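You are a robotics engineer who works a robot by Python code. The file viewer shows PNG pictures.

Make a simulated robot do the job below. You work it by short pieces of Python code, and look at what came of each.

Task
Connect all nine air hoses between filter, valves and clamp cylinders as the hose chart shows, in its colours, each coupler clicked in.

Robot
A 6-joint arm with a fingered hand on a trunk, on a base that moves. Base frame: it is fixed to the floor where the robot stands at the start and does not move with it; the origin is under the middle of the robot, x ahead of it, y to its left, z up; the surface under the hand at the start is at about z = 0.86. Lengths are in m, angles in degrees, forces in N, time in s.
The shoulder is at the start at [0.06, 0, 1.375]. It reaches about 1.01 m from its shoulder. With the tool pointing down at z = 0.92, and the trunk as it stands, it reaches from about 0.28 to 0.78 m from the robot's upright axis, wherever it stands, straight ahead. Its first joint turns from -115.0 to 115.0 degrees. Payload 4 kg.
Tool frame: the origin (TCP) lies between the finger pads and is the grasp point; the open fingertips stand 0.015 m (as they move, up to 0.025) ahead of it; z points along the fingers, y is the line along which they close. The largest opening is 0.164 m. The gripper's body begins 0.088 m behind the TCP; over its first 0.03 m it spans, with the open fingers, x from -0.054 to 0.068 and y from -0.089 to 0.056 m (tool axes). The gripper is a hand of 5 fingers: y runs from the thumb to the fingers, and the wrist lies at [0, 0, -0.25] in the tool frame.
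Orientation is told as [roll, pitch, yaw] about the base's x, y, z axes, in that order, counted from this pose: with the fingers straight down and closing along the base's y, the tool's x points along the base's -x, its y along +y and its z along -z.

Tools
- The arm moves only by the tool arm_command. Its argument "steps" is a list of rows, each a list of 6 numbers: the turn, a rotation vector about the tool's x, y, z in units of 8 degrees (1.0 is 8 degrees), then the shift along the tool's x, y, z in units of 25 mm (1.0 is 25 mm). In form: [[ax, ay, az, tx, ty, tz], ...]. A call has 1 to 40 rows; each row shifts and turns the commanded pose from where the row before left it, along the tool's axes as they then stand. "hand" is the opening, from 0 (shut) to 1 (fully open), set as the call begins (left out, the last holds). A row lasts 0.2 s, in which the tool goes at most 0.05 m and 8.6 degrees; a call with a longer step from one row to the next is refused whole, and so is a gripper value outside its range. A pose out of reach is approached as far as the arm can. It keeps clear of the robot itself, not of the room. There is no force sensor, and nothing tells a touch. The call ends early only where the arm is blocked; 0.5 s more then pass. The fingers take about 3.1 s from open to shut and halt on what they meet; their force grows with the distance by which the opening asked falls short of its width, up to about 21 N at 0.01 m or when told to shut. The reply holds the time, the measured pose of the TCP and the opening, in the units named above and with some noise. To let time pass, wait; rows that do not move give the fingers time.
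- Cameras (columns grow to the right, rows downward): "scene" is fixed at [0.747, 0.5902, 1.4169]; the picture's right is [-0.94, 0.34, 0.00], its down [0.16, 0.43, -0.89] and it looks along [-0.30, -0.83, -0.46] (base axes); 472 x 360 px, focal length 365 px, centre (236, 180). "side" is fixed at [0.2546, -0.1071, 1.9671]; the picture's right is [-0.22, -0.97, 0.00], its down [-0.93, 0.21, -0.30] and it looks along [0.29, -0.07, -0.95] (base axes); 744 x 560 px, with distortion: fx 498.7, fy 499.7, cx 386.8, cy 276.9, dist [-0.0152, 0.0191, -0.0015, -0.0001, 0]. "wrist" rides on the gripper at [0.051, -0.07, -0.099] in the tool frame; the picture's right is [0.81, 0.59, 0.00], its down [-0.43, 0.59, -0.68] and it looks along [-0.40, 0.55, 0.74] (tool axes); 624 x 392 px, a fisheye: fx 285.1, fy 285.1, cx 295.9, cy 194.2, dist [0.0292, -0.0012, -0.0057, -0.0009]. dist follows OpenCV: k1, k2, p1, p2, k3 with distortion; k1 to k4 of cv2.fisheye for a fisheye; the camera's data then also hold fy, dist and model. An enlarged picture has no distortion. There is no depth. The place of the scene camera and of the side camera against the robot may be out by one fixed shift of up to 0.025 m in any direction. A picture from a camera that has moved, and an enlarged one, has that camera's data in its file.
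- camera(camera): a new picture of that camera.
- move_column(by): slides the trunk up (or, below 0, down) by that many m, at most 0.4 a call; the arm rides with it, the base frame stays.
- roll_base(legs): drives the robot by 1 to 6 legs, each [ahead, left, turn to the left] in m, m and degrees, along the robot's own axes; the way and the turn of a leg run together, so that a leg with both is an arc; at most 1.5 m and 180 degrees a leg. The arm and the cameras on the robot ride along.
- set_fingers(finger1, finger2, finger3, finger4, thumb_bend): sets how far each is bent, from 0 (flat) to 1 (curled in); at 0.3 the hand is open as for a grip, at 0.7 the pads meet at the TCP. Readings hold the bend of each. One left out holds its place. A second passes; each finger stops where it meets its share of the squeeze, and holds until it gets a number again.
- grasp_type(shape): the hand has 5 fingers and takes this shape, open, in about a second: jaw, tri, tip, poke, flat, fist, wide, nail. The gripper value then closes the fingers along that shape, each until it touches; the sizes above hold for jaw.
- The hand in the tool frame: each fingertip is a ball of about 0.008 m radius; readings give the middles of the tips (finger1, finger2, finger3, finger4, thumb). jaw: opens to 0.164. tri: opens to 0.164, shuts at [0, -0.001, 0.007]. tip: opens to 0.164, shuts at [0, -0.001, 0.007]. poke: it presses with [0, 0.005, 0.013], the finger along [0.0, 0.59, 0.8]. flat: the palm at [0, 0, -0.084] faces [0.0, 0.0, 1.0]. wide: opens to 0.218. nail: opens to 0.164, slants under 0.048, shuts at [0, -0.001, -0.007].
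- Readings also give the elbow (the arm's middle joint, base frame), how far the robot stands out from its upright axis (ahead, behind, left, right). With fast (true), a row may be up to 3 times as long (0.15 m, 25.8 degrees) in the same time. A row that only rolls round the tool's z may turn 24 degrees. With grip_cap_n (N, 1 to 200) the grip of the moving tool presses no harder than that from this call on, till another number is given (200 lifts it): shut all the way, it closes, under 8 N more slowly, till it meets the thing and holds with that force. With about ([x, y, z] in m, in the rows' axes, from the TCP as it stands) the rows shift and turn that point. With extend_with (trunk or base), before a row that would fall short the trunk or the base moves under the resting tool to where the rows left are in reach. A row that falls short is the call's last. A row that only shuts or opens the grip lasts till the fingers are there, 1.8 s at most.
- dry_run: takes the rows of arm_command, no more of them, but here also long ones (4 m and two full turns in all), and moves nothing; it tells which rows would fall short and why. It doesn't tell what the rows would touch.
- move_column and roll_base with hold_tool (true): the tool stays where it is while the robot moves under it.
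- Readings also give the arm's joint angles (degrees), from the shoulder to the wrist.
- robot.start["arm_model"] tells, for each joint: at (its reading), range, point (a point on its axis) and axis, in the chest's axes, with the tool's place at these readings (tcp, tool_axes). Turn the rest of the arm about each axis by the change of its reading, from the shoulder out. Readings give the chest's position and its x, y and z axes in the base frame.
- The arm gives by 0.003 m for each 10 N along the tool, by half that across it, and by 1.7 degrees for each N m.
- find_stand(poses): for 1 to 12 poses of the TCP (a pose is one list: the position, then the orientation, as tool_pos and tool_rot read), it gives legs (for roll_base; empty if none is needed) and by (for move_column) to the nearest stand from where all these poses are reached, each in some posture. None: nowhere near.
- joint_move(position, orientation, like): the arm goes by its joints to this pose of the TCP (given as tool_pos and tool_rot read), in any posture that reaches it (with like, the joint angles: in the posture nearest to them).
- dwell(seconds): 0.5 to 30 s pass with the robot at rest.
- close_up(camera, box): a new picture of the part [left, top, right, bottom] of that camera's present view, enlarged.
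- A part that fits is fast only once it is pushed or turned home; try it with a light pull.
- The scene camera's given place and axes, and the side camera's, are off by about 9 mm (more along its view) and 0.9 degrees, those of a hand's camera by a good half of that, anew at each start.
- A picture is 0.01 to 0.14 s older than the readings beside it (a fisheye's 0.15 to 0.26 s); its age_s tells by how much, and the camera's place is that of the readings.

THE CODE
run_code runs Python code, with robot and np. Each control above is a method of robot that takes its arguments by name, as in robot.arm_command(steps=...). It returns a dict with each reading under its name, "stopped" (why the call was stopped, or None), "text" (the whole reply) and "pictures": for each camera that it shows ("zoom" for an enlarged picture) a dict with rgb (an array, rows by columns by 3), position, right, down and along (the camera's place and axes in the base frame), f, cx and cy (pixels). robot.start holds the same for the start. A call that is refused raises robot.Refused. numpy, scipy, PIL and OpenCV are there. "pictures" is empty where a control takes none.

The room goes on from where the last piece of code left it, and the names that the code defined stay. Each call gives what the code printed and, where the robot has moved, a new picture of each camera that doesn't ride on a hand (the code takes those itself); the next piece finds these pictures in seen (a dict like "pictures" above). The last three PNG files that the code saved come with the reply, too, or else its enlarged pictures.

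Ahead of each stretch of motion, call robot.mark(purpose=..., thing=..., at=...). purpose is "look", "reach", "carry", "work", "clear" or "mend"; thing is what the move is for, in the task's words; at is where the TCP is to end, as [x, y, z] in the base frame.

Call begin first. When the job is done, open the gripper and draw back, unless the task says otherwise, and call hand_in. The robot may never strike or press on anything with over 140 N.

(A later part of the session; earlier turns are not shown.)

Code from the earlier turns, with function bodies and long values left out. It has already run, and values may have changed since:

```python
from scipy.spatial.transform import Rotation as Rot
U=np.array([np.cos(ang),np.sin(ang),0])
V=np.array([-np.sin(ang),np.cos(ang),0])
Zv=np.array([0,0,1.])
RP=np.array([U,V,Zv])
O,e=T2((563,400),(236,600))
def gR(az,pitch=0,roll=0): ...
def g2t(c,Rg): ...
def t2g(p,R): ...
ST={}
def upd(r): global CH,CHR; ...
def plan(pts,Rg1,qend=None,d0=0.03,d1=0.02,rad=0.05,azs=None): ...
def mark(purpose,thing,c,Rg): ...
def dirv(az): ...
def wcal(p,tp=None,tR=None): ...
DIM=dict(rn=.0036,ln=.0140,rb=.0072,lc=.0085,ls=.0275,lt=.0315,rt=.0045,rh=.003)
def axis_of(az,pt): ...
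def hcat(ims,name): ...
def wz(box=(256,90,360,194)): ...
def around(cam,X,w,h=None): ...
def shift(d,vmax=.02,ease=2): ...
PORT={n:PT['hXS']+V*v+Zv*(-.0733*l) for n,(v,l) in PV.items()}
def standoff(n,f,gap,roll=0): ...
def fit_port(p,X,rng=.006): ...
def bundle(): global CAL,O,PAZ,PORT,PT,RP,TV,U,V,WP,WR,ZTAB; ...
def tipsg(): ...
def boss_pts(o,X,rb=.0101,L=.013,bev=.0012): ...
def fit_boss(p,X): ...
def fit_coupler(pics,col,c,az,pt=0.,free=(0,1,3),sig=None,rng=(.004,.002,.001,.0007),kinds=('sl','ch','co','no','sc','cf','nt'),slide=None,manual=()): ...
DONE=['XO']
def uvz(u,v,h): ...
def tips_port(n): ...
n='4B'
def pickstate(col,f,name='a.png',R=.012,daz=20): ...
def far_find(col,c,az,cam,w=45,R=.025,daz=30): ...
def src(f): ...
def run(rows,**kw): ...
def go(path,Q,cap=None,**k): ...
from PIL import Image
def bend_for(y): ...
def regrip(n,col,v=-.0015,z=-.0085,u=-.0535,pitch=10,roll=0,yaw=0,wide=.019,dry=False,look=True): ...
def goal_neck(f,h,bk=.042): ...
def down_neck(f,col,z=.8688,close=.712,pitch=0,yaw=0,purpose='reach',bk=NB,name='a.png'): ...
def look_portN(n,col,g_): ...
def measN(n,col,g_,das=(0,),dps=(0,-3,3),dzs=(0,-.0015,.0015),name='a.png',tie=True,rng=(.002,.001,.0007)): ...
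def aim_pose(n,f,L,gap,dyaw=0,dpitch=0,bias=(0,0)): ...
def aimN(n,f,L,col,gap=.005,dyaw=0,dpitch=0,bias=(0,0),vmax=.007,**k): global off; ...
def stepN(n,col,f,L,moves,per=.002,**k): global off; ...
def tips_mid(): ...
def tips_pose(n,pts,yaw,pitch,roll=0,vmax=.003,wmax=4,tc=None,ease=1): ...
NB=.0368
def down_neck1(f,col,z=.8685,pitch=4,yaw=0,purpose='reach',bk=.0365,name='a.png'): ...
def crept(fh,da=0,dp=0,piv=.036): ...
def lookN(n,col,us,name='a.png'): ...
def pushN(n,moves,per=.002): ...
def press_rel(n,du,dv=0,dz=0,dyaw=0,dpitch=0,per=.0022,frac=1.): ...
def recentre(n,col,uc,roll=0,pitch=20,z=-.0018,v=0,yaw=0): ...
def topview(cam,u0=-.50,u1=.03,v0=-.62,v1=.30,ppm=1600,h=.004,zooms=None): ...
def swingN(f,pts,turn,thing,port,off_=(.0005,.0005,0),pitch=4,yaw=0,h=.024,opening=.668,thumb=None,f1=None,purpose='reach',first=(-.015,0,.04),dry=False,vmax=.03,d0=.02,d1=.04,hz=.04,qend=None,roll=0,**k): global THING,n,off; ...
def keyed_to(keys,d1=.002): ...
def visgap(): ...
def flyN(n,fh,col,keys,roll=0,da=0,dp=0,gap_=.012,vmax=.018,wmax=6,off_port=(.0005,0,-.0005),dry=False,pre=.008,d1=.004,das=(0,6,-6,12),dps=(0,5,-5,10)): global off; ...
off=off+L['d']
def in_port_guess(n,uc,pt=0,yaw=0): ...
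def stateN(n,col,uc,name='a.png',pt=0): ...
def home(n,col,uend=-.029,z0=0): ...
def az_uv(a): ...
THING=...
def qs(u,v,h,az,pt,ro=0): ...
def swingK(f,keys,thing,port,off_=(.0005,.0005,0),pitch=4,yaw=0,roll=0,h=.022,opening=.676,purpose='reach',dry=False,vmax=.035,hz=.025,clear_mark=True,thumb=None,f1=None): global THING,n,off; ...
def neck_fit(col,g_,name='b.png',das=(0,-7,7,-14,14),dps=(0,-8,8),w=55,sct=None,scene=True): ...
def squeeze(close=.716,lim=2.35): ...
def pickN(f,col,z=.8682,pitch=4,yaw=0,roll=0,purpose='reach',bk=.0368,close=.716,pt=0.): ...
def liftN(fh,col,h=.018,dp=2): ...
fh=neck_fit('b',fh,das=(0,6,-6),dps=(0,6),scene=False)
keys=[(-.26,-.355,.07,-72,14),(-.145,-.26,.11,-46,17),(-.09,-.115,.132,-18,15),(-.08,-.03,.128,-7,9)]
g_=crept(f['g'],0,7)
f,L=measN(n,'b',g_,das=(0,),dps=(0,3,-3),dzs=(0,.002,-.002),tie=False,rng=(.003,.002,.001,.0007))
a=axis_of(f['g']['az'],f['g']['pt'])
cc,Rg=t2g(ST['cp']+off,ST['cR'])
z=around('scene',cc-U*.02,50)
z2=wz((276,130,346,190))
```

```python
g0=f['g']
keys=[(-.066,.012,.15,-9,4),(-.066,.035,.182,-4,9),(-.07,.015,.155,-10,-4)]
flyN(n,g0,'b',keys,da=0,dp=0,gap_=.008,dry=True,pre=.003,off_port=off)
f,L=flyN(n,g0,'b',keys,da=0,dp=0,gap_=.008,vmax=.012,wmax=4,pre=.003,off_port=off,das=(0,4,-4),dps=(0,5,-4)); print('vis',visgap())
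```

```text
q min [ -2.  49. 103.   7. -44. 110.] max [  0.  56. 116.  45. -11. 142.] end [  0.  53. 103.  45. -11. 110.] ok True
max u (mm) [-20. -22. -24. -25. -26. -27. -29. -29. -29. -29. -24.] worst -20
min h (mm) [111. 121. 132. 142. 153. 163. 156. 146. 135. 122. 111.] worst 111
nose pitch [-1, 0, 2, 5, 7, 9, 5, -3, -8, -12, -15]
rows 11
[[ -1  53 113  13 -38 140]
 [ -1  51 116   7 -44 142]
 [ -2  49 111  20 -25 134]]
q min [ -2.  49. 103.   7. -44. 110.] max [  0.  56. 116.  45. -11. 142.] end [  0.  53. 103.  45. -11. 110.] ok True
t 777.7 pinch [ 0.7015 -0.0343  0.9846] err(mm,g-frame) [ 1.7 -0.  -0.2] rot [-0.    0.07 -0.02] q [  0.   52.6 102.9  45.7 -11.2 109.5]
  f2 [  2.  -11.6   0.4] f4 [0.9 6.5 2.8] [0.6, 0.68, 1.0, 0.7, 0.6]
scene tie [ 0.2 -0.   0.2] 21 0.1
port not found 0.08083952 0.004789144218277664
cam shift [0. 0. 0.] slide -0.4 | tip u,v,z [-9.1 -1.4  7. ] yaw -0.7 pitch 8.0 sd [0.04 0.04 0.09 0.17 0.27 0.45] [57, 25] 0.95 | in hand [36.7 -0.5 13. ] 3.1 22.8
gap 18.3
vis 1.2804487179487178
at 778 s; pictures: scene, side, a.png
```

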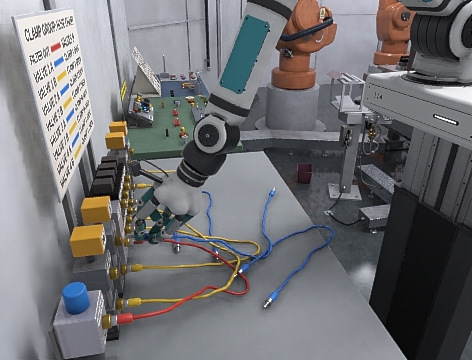

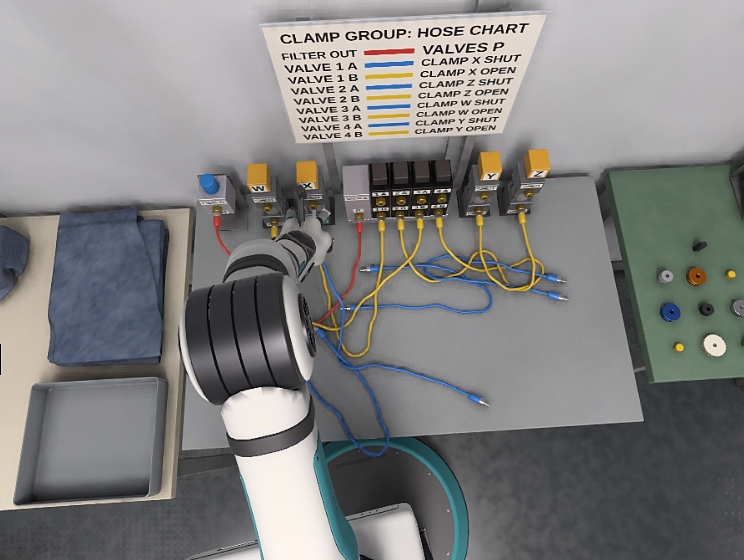

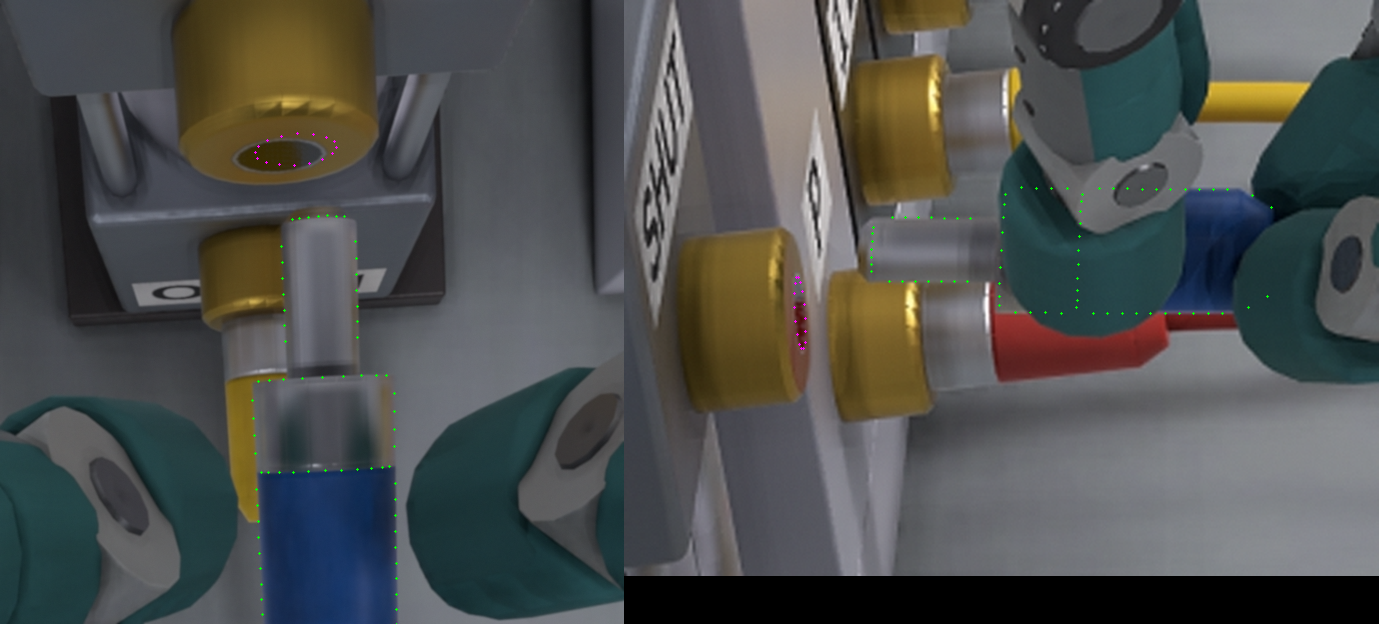

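```python
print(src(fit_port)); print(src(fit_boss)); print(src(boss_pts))
zw=wcal(L['z'],ST['cp']+off,ST['cR']); b=fit_boss(zw,PORT[n]); print(b and (RP@(PORT[n]-b['X'])*1000,b['n'],b['grow']))
```

```text
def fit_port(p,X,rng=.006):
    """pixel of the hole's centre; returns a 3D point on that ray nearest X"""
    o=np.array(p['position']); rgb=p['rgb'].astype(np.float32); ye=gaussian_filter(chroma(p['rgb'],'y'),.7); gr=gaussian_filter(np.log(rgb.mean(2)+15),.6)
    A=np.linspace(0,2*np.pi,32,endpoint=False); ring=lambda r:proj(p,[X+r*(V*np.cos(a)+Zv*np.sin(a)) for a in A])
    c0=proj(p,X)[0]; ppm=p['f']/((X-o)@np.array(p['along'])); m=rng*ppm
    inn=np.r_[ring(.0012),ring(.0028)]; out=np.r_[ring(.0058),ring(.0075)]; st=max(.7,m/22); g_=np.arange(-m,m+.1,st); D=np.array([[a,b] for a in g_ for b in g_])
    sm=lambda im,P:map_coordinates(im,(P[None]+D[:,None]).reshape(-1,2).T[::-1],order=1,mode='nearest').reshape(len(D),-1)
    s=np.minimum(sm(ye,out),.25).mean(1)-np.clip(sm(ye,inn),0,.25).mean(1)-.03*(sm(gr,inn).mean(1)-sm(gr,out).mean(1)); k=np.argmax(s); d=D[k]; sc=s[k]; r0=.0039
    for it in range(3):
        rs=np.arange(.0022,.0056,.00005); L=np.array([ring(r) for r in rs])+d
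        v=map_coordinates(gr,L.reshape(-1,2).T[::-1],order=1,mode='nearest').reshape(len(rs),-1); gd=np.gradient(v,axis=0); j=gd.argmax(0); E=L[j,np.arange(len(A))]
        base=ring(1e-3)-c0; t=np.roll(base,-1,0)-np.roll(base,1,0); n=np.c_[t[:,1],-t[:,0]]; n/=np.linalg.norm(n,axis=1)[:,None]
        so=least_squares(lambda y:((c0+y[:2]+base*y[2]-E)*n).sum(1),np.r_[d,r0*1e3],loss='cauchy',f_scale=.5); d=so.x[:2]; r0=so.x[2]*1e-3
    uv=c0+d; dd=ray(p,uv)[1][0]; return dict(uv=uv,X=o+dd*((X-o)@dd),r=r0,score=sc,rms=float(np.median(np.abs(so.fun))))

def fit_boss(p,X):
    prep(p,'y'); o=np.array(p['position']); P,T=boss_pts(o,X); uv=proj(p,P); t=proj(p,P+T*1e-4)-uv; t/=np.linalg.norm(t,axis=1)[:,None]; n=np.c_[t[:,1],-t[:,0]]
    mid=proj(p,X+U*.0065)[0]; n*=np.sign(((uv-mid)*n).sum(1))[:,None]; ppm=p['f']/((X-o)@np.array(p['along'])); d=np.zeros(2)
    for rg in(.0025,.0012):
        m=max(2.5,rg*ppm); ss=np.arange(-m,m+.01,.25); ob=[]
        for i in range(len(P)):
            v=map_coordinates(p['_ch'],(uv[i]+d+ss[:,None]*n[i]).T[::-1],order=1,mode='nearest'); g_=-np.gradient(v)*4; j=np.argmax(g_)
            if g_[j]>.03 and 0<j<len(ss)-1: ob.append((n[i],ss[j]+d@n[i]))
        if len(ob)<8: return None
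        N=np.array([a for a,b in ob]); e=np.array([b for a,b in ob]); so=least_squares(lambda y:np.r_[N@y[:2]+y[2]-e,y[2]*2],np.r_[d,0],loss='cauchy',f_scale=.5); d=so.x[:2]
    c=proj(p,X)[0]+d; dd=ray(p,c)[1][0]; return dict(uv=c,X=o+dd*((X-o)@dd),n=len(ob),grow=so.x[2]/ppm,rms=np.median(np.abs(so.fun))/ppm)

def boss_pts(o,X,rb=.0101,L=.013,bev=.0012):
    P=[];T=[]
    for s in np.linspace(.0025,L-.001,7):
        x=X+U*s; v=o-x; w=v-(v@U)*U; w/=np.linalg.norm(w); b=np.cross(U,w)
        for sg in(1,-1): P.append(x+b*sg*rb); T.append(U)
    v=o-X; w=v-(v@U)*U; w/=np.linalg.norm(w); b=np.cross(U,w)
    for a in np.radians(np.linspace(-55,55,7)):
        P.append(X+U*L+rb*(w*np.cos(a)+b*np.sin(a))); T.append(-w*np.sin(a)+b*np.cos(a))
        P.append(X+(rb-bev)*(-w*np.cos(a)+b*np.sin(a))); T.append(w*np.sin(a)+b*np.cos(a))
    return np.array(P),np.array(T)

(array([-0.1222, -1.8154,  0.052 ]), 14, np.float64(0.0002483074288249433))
at 778 s; pictures: none, as the robot has not moved
```

```python
def rel_fit(L,n,col,g_,use=('zw','sc'),rng=(.004,.002,.001,.0007),sig=(.004,.004,.003,6,6),manual=()):
    cc,Rg=t2g(ST['cp']+off,ST['cR'])
    if 'dfit' not in L:
        zw=wcal(L['z'],ST['cp']+off,ST['cR']); fp=fit_port(zw,PORT[n]); b=fit_boss(zw,PORT[n]); d=PORT[n]-fp['X']; how='hole'
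        okp=fp['score']>.08 and abs(fp['r']-.0042)<.0005; okb=b is not None and b['n']>=12 and abs(b['grow'])<.0005
        if not okp: d,how=(PORT[n]-b['X'],'boss') if okb else (np.zeros(3),'none')
        zw['position']=zw['position']+d; L['zw']=zw; L['dfit']=d; L['how']=how+('' if not okb else ' (boss %s)'%np.round(RP@(PORT[n]-b['X'])*1000,1))
    d=L['dfit']; L['d']=d
    ax=Rg@axis_of(g_['az'],g_['pt']); f=fit_coupler([L[k] for k in use if k in L],col,cc+d+Rg@g_['c'],np.degrees(np.arctan2(ax[1],ax[0])),np.degrees(np.arcsin(ax[2])),free=(0,1,2,3,4),sig=sig,rng=rng,slide=.0025,manual=manual)
    ax=axis_of(f['az'],f['pt']); tip=f['c']+ax*DIM['ln']; a=Rg.T@ax
    f['g']=dict(c=Rg.T@(f['c']-cc-d),az=np.degrees(np.arctan2(a[1],a[0])),pt=np.degrees(np.arcsin(a[2]))); f['tip']=RP@(tip-PORT[n])
    print('cam shift',np.round(RP@d*1000,1),L['how'],'slide %.1f'%(f['slide']*1000),'| tip u,v,z',np.round(f['tip']*1000,1),'yaw %.1f pitch %.1f'%(f['az']-PAZ,f['pt']),f['n'],round(f['inl'],2),'| in hand',np.round(f['g']['c']*1000,1),'%.1f %.1f'%(f['g']['az'],f['g']['pt']))
    return f
f=rel_fit(L,n,'b',f['g'],rng=(.002,.001,.0007),sig=(.003,.003,.003,4,4))
f,L=aimN(n,f,L,'b',gap=.0035,dyaw=0,dpitch=0,bias=(0,-.0006),vmax=.004,das=(0,),dps=(0,2,-2),dzs=(0,.001)); print('vis',visgap())
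```

```text
cam shift [-0.1 -1.8  0.1] boss (boss [-0.1 -1.8  0.1]) slide 0.9 | tip u,v,z [-8.9 -3.3  5.7] yaw -0.7 pitch 7.9 [55, 22] 0.99 | in hand [37.2 -0.5 11.8] 3.1 22.7
q min [ -0.  53. 101.  45. -11. 109.] max [  0.  54. 103.  46. -11. 110.] end [ -0.  54. 101.  46. -11. 109.] ok True
t 778.7 pinch [ 0.7081 -0.0314  0.9782] err(mm,g-frame) [ 2.3  0.6 -0.2] rot [-0.    0.07 -0.02] q [ -0.3  54.  101.2  47.4 -11.2 108.1]
  f2 [  2.  -11.6   0.4] f4 [1.4 5.9 3.7] [0.6, 0.68, 1.0, 0.71, 0.6]
cam shift [-0.4  0.9 -0.2] hole slide 1.1 | tip u,v,z [-3.7  0.7 -0. ] yaw -0.8 pitch 8.3 [64, 21] 0.97 | in hand [37.3 -0.6 12.5] 3.0 23.1
gap 17.8
vis 0.828525641025641
at 779 s; pictures: scene, side, a.png
```

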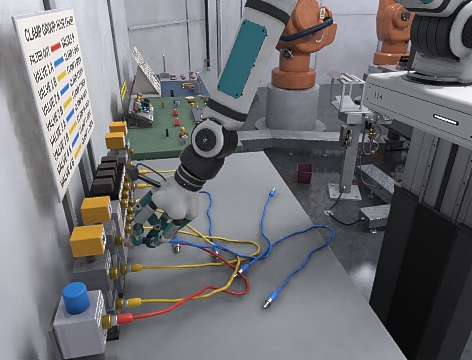

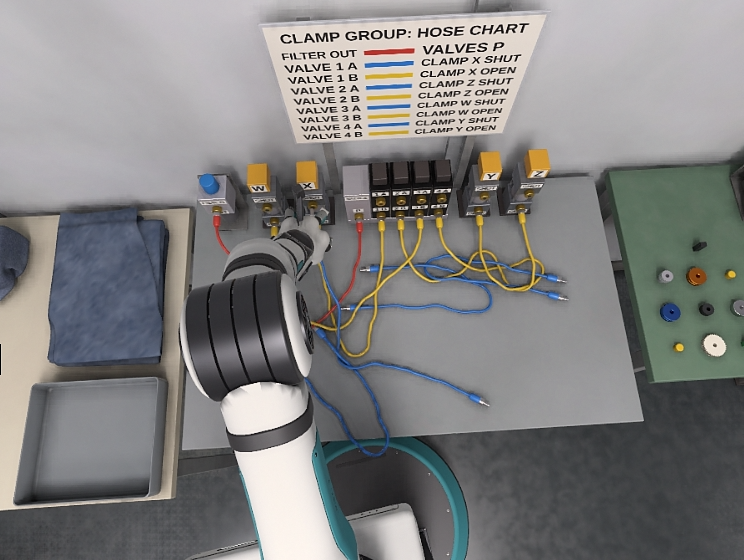

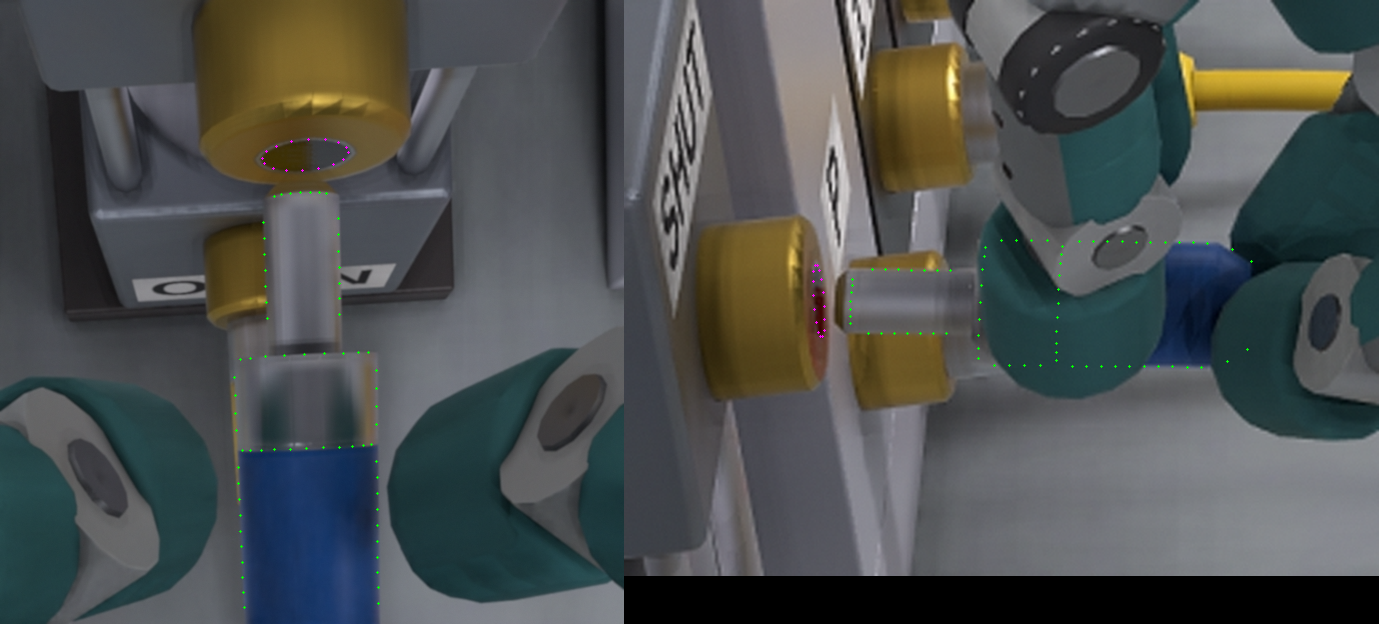

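```python
def press_seq(n,seq):
    """rows of (du,dv,dz,dyaw,dpitch), turning about the fingertips"""
    tc=tips_mid(); cc,Rg=t2g(ST['cp'],ST['cR']); P=cc+Rg@tc; p0,R0=ST['cp'],ST['cR']; rows=[]
    for du,dv,dz,dy,dp in seq:
        P=P+RP.T@np.array([du,dv,dz])*.001; Rg=Rot.from_rotvec(Zv*np.radians(dy)).as_matrix()@Rot.from_rotvec(-V*np.radians(dp)).as_matrix()@Rg; p,R=g2t(P-Rg@tc,Rg)
        rows.append([float(v) for v in np.r_[np.degrees(Rot.from_matrix(R0.T@R).as_rotvec())/8,R0.T@(p-p0)/.025]]); p0,R0=p,R
    run(rows); tipsg(); return tips_port(n)
off=off+L['d']; L['d']=np.zeros(3)
m=press_seq(n,[(1.2,-.6,-.1,0,0),(2.5,0,0,0,0),(3,0,.4,0,0),(3,0,1.5,0,0),(3,0,2.5,0,3),(3,0,2.3,0,3),(2,0,1.3,0,3)])
u=lookN(n,'b',(-.008,-.006,-.004,-.010,-.012)); print('vis',visgap())
```

```text
t 781.1 pinch [ 0.7207 -0.0343  0.985 ] err(mm,g-frame) [-2.6  0.1 -1.9] rot [-0.2   0.79 -0.04] q [ -0.5  55.1 103.   27.6 -20.9 128.2]
  f2 [ 1.7 -9.   3.4] f4 [0.1 5.9 5. ] [0.6, 0.69, 1.0, 0.71, 0.6]
   tips mid (reading) [-42.    2.4   5.6] f2 [-41.8  -5.1   4.7] f4 [-42.2  10.    6.4]
   collar u -5.0 pitch -1.5 [16] give [-2.8  0.3 -1.6]
gap 15.1
vis 0.0753205128205128
at 781 s; pictures: scene, side, a.png
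```

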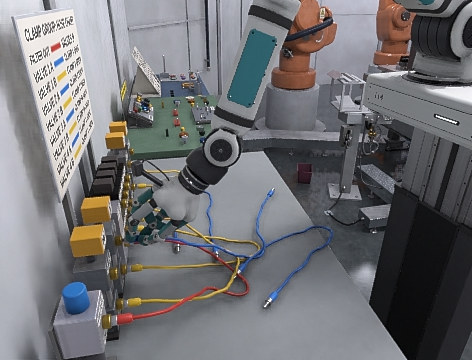

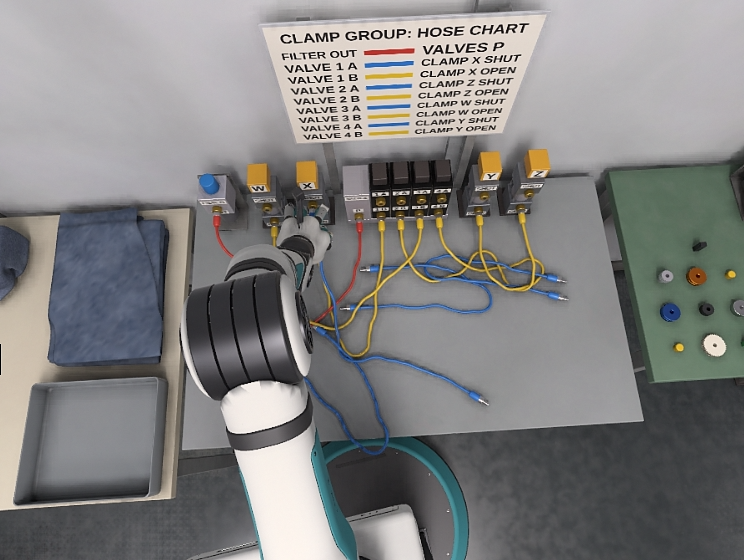

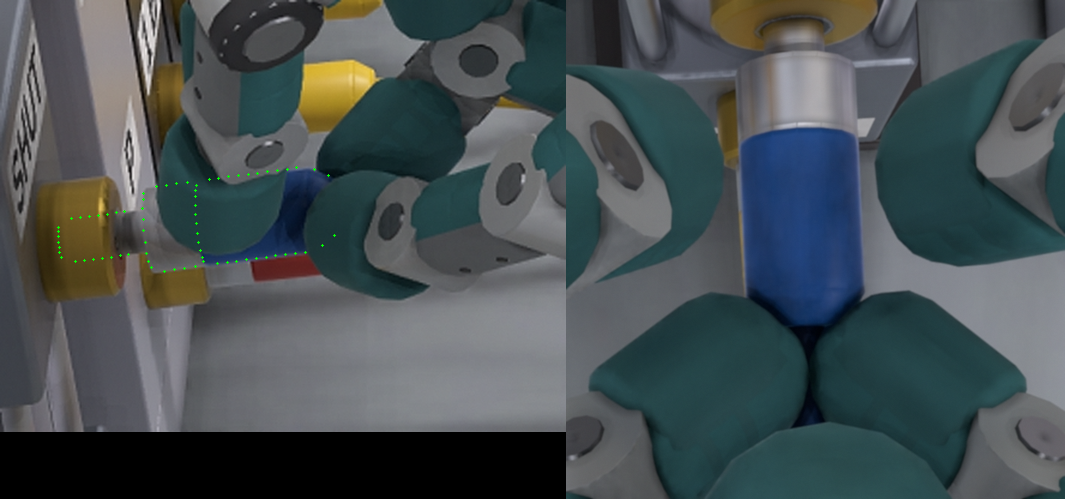

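```python
m=pushN(n,[(-.005,0,-.0015)],per=.004)
m=recentre(n,'b',-.005,z=-.0018)
u=lookN(n,'b',(-.005,-.007,-.009,-.003))
```

```text
t 782.0 pinch [ 0.7203 -0.0342  0.9848] err(mm,g-frame) [ 1.7  0.5 -0.2] rot [-0.06  0.34 -0.13] q [ -0.7  55.  103.6  26.9 -21.9 129. ]
  f2 [  0.1 -10.4   1. ] f4 [-0.5  6.2  2.6] [0.6, 0.68, 1.0, 0.71, 0.6]
   tips mid (reading) [-43.8   2.    3. ] f2 [-44.2  -6.3   2.2] f4 [-43.4  10.3   3.8]
t 784.4 pinch [ 0.7181 -0.0368  0.9799] err(mm,g-frame) [ 0.4  0.9 -1.1] rot [-0.2   0.25  0.18] q [  0.   65.9 107.5  10.  -61.5 142.6]
  f2 [ -0.3 -15.6   0.5] f4 [-0.3 15.1  1.1] [0.6, 0.66, 1.0, 0.66, 0.6]
   tips mid (reading) [-46.    0.9  -3. ] f2 [-45.8 -14.5  -3.2] f4 [-46.1  16.2  -2.8]
  f2 [  2.4 -10.5   1.2] f4 [1.  9.6 1.3] [0.6, 0.68, 1.0, 0.69, 0.6]
   tips mid (reading) [-46.   -0.5  -0.9] f2 [-45.3 -10.5  -0.7] f4 [-46.7   9.5  -1.1]
   collar u -5.2 pitch 1.5 [29] give [-1.1 -0.3  0.1]
gap 20.1
at 785 s; pictures: scene, side, a.png
```

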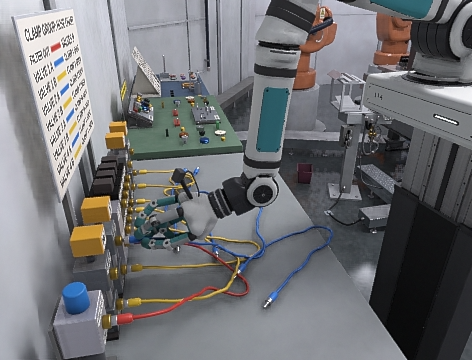

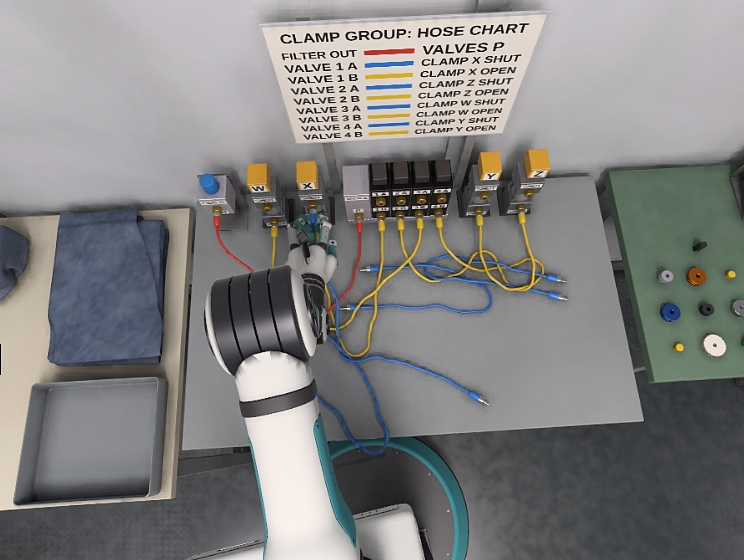

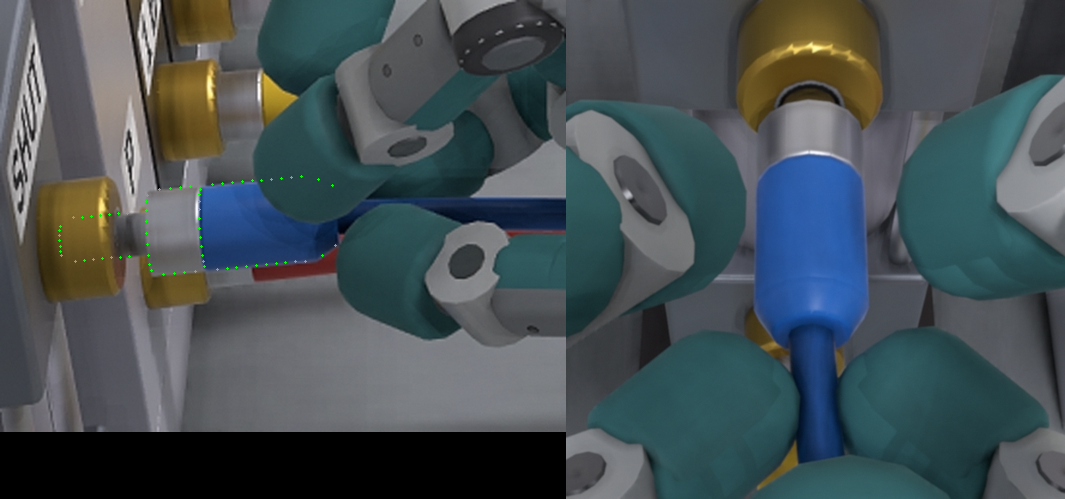

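```python
ok=home(n,'b',uend=-.028)
```

```text
t 787.1 pinch [ 0.7243 -0.0382  0.9811] err(mm,g-frame) [-9.8  0.6  0.5] rot [-0.15  0.78  0.14] q [  0.1  66.  105.9  10.1 -59.2 142.2]
  f2 [  2.3 -10.1   2.5] f4 [2.3 8.6 2.7] [0.6, 0.68, 1.0, 0.69, 0.6]
   tips mid (reading) [-37.8   0.1   0.8] f2 [-37.8  -9.2   0.7] f4 [-37.8   9.4   0.8]
   collar u 0.4 pitch -1.0 [28] give [-9.4  0.5 -2.7]
gap 18.7
XS sleeve front -8.83 boss front -0.03 -> 8.81 [8.81 8.8 ]
t 788.4 pinch [ 0.7206 -0.0385  0.9815] err(mm,g-frame) [ 2.9 -0.4 -2.2] rot [-0.13  0.11 -0.04] q [ -0.1  65.8 107.3  10.2 -61.3 142.6]
  f2 [  1.8 -10.7   0.1] f4 [2.7 9.  1. ] [0.6, 0.68, 1.0, 0.68, 0.6]
   tips mid (reading) [-40.7  -1.   -0.7] f2 [-40.9 -10.8  -1.3] f4 [-40.4   8.9  -0.2]
   collar u 0.4 pitch -0.7 [30] give [ 3.5 -0.4 -1.1]
XS sleeve front -8.81 boss front -0.03 -> 8.79 [8.79]
SEATED 8.787845235533206
at 788 s; pictures: scene, side, b.png, a.png
```

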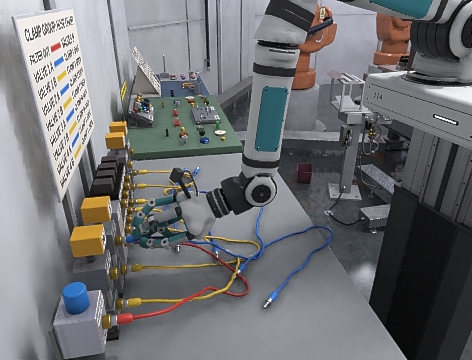

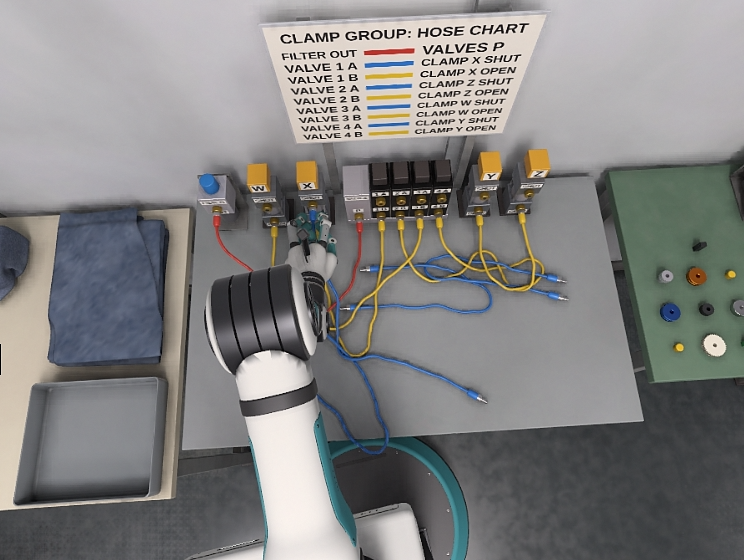

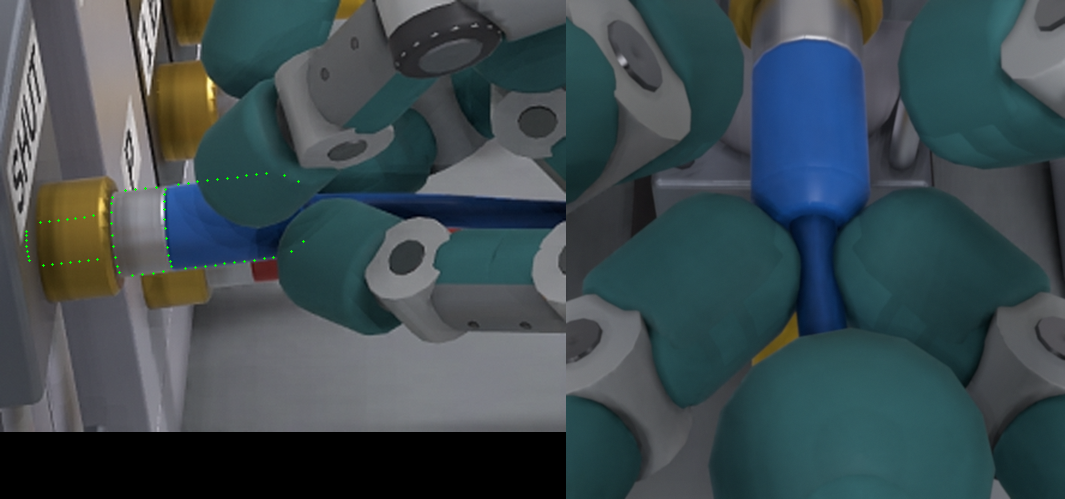

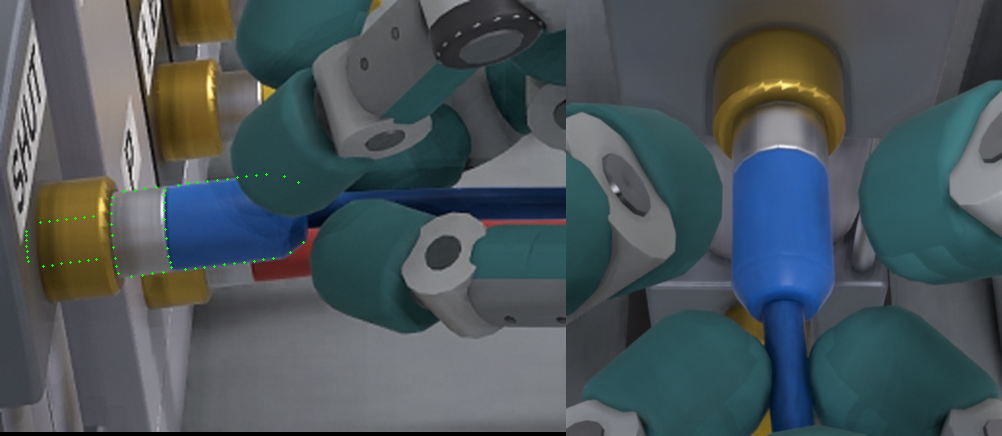

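```python
DONE.append('XS') if isinstance(DONE,list) else DONE.add('XS')
f,im=far_find('b',uvz(-.42,-.345,.0073),-128,'side',R=.03); hcat([im,topview('side',-.56,-.1,-.5,.1,ppm=1300)],'a.png')
qs(*(RP@(goal_neck(f,0,NB)[0]-O))[:2].round(3),.008,round(f['az']),4)
keys=[(-.06,0,.165,-15,15),(-.2,-.1,.17,-55,8),(-.34,-.25,.10,-105,4)]
swingK(f,keys,'blue hose coupler for VALVE 1 A','1A',dry=True)
```

```text
b collar uv [-0.4209 -0.3429] az -132.3 [64] 0.97
(np.float64(-0.401), np.float64(-0.312), 0.008, -132, 4, 0) [([20, 74, 103, -66, 53, -40], True), ([20, 74, 103, 114, -53, 140], True)]
q min [ -9.  49. 105.  10. -62. 137.] max [ 20.  72. 125. 116. -52. 143.] end [ 20.  72. 105. 115. -53. 140.] ok True
max u (mm) [ -25.  -46.  -86. -127. -167. -201. -230. -254. -267. -252. -244.] worst -25
min h (mm) [108. 151. 157. 159. 155. 139. 121. 104.  83.  55.  12.] worst 12
nose pitch [20, 14, 11, 9, 8, 6, 5, 4, 4, 4, 4]
rows 19
at 788 s; pictures: a.png
```

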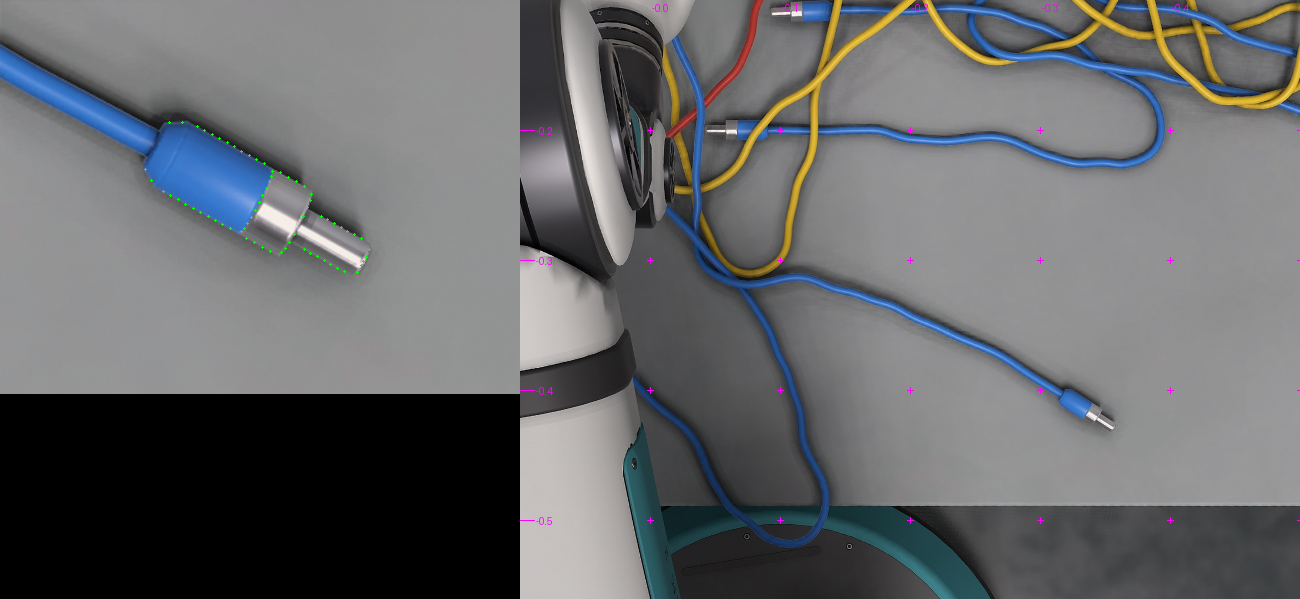

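```python
swingK(f,keys,'blue hose coupler for VALVE 1 A','1A',opening=.674)
f=pickstate('b',f)
```

```text
q min [ -9.  49. 105.  10. -62. 137.] max [ 20.  72. 125. 116. -52. 143.] end [ 20.  72. 105. 115. -53. 140.] ok True
t 793.7 pinch [ 0.317  -0.2871  0.8817] err(mm,g-frame) [-1.4  1.3 -1.3] rot [ 0.2  -0.21  0.09] q [ 19.7  71.7 104.3 115.1 -53.6 139.8]
  f2 [  0.9 -14.5   0.3] f4 [ 1.2 12.7  1.7] [0.6, 0.67, 1.0, 0.67, 0.6]
b collar uv [-0.4205 -0.3413] az -132.4 [65] 0.94
pinch goal in hand frame [ 13.2  -0.4 -15. ] daz -0.1 | hand higher than thought: camera -1.1 reading -1.4
at 794 s; pictures: scene, side, a.png
```

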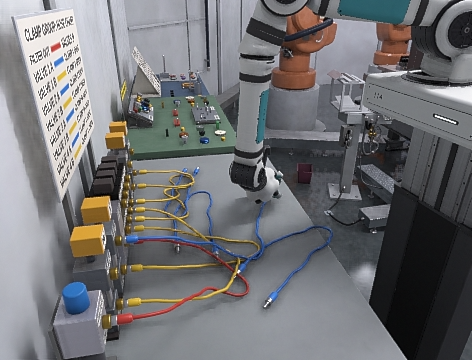

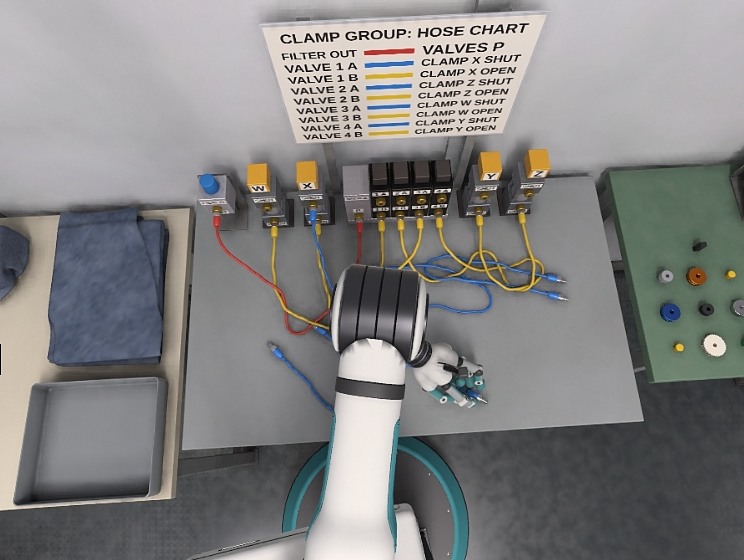

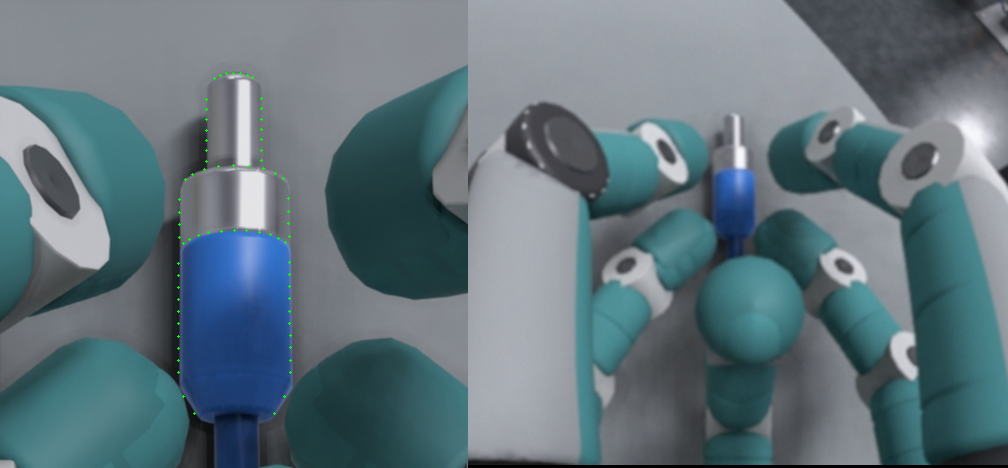

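```python
def squeeze(close=.718,lim=2.05):
    upd(robot.set_fingers(finger2=close,finger4=close)); v=visgap(); tipsg(); print('  vis %.2f'%v)
    for k in range(2):
        if v<=lim: break
        if k: shift(Zv*.0008,vmax=.002,ease=1)
        upd(robot.set_fingers(finger2=close+.002*(k+1),finger4=close+.002*(k+1))); v=visgap(); tipsg(); print('  vis %.2f'%v)
    return v
def liftN(fh,col,h=.018,dp=3):
    cc,Rg=t2g(ST['cp'],ST['cR']); mark('carry',THING,*standoff(n,fh,.012)); path,Q=plan([cc+Zv*h],Rg@gR(0,dp),d0=0,d1=0.001); go(path,Q,vmax=.007,wmax=4,ease=2); tipsg()
    g=neck_fit(col,fh,'c.png',das=(0,5,-5),dps=(0,),scene=False); ok=g['n'][0]>35 and g['c'][2]>-.012 and g['w']['inl']>.8; print('held',ok); return g,ok
fh,ok=pickN(f,'b',bk=.0358,close=.718,z=.8684)
if ok: fh,ok=liftN(fh,'b')
```

```text
t 795.6 pinch [ 0.3171 -0.2872  0.8679] err(mm,g-frame) [-0.8  1.9 -1. ] rot [ 0.21 -0.21  0.2 ] q [ 19.6  74.  102.5 115.  -53.5 140.3]
  f2 [  0.9 -14.3   1.2] f4 [ 1.2 12.7  1.7] [0.6, 0.67, 1.0, 0.67, 0.6]
in hand: collar [35.5 -0.3 -3.4] yaw -0.2 pitch -5.7 | world pitch -1.7 | rear from tips [ 2.2  0.6 -1.7] [63] 0.93 gap 27.0 vis 7.5
  f2 [  1.9 -10.9   2.3] f4 [1.3 6.8 2.8] [0.6, 0.68, 1.0, 0.7, 0.6]
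  vis 1.88
in hand: collar [38.  -0.  -2.6] yaw 1.5 pitch -5.4 | world pitch -1.4 | rear from tips [ 4.1  1.1 -2.2] [57] 1.0 gap 17.7 vis 1.9
t 798.2 pinch [ 0.3174 -0.2866  0.8871] err(mm,g-frame) [-1.4  1.7  0.3] rot [ 0.03 -0.07  0.19] q [ 18.6  72.8 103.  116.2 -56.7 139.5]
  f2 [ 2.3 -9.3  3.4] f4 [1.4 7.8 3.8] [0.6, 0.69, 1.0, 0.7, 0.6]
in hand: collar [39.2 -0.1 -5.2] yaw 1.3 pitch -6.0 | world pitch 1.0 | rear from tips [ 5.1 -0.1 -5.4] [63] 0.99 gap 17.1 vis 1.2
held True
at 798 s; pictures: scene, side, a.png, b.png, c.png
```

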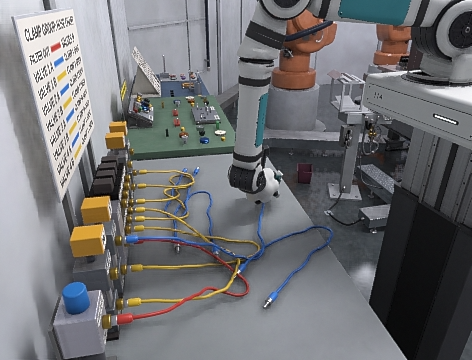

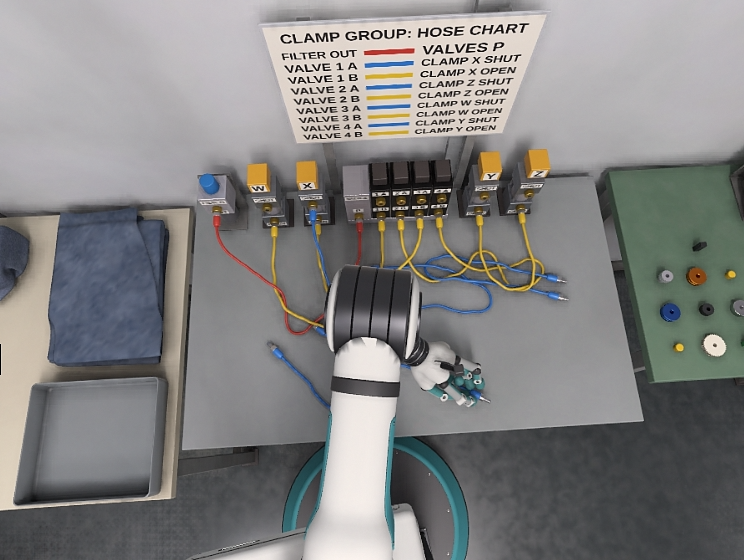

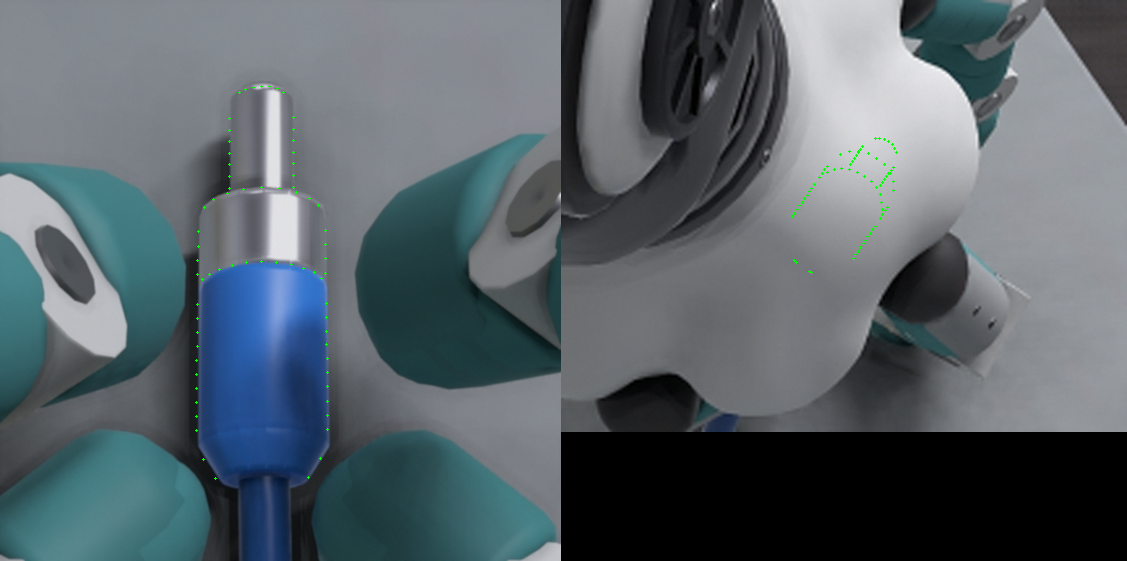

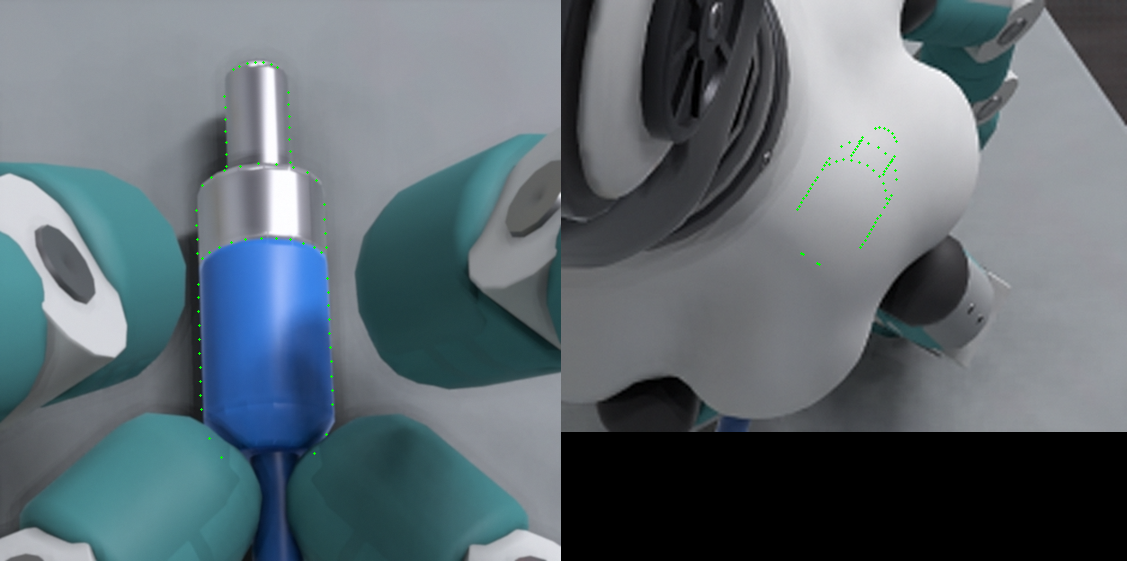

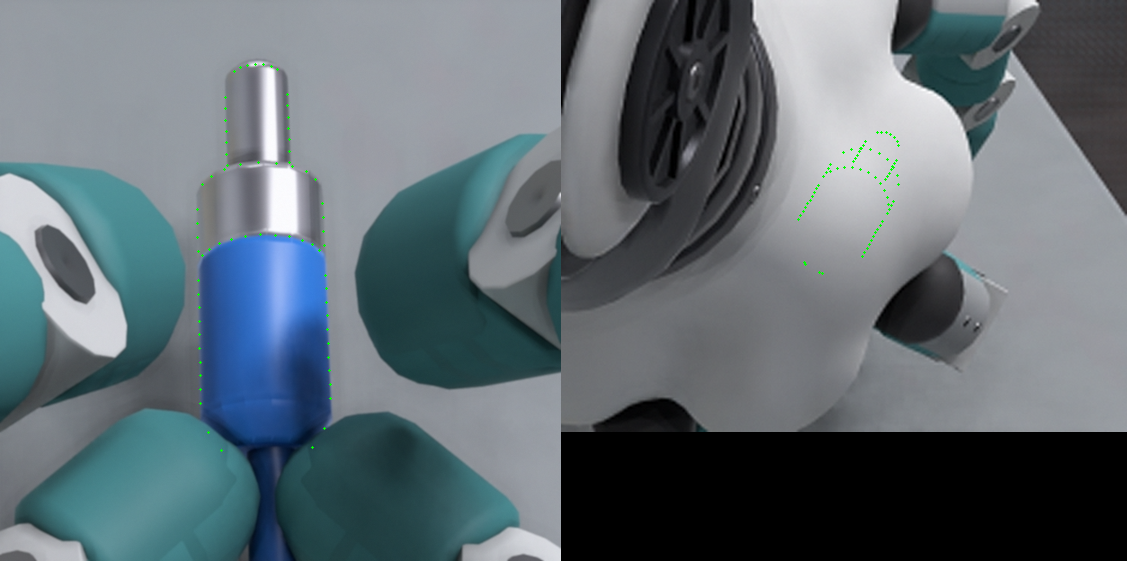

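```python
def reseat(fh,col,z=.8668,close=.712,pitch=4,fwd=0.):
    cc,Rg=t2g(ST['cp'],ST['cR']); az=np.degrees(np.arctan2(Rg[1,0],Rg[0,0])); g=cc.copy(); g[2]=.8725; mark('mend',THING,g,gR(az,pitch))
    path,Q=plan([g],gR(az,pitch),d0=0,d1=.002); go(path,Q,vmax=.007,wmax=4,ease=1)
    upd(robot.set_fingers(finger2=.682,finger4=.682)); shift(Zv*(z-.8725)+dirv(az)*fwd,vmax=.003,ease=1); tipsg()
    v=squeeze(close,2.7); return neck_fit(col,dict(c=np.array([.037,fh['c'][1],-.003]),az=fh['az'],pt=-pitch),'b.png',das=(0,),dps=(0,),scene=False),v<2.8
fh,ok=reseat(fh,'b',fwd=.0025)
if ok: fh,ok=liftN(fh,'b')
```

```text
t 799.3 pinch [ 0.3171 -0.2863  0.8722] err(mm,g-frame) [-1.4  1.3 -0.2] rot [0.09 0.04 0.07] q [ 19.6  73.3 103.1 115.  -53.3 140. ]
t 801.5 pinch [ 0.3167 -0.2877  0.8668] err(mm,g-frame) [-2.6  1.9  0.2] rot [0.09 0.04 0.07] q [ 19.9  74.1 102.4 114.7 -53.3 140.2]
  f2 [  1.  -10.3   2.8] f4 [ 0.5 10.9  2. ] [0.6, 0.69, 1.0, 0.68, 0.6]
  f2 [ 1.9 -8.8  1.7] f4 [0.8 8.7 1.8] [0.6, 0.69, 1.0, 0.69, 0.6]
  vis 1.54
in hand: collar [37.4  0.5 -1.8] yaw 0.9 pitch -4.6 | world pitch -0.6 | rear from tips [ 3.7  0.1 -0.9] [52] 1.0 gap 17.6 vis 1.5
t 804.2 pinch [ 0.3151 -0.2877  0.8844] err(mm,g-frame) [-1.6  0.8 -0.2] rot [0.16 0.17 0.27] q [ 18.9  73.1 102.9 115.5 -56.5 139.9]
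  f2 [ 4.6 -8.8  6.4] f4 [5.2 9.2 7. ] [0.6, 0.7, 1.0, 0.7, 0.6]
in hand: collar [33.3 -0.  -0. ] yaw 0.6 pitch -5.7 | world pitch 1.3 | rear from tips [-3.9 -0.6 -3.5] [30] 0.94 gap 18.1 vis 1.7
held False
at 804 s; pictures: scene, side, b.png, c.png
```

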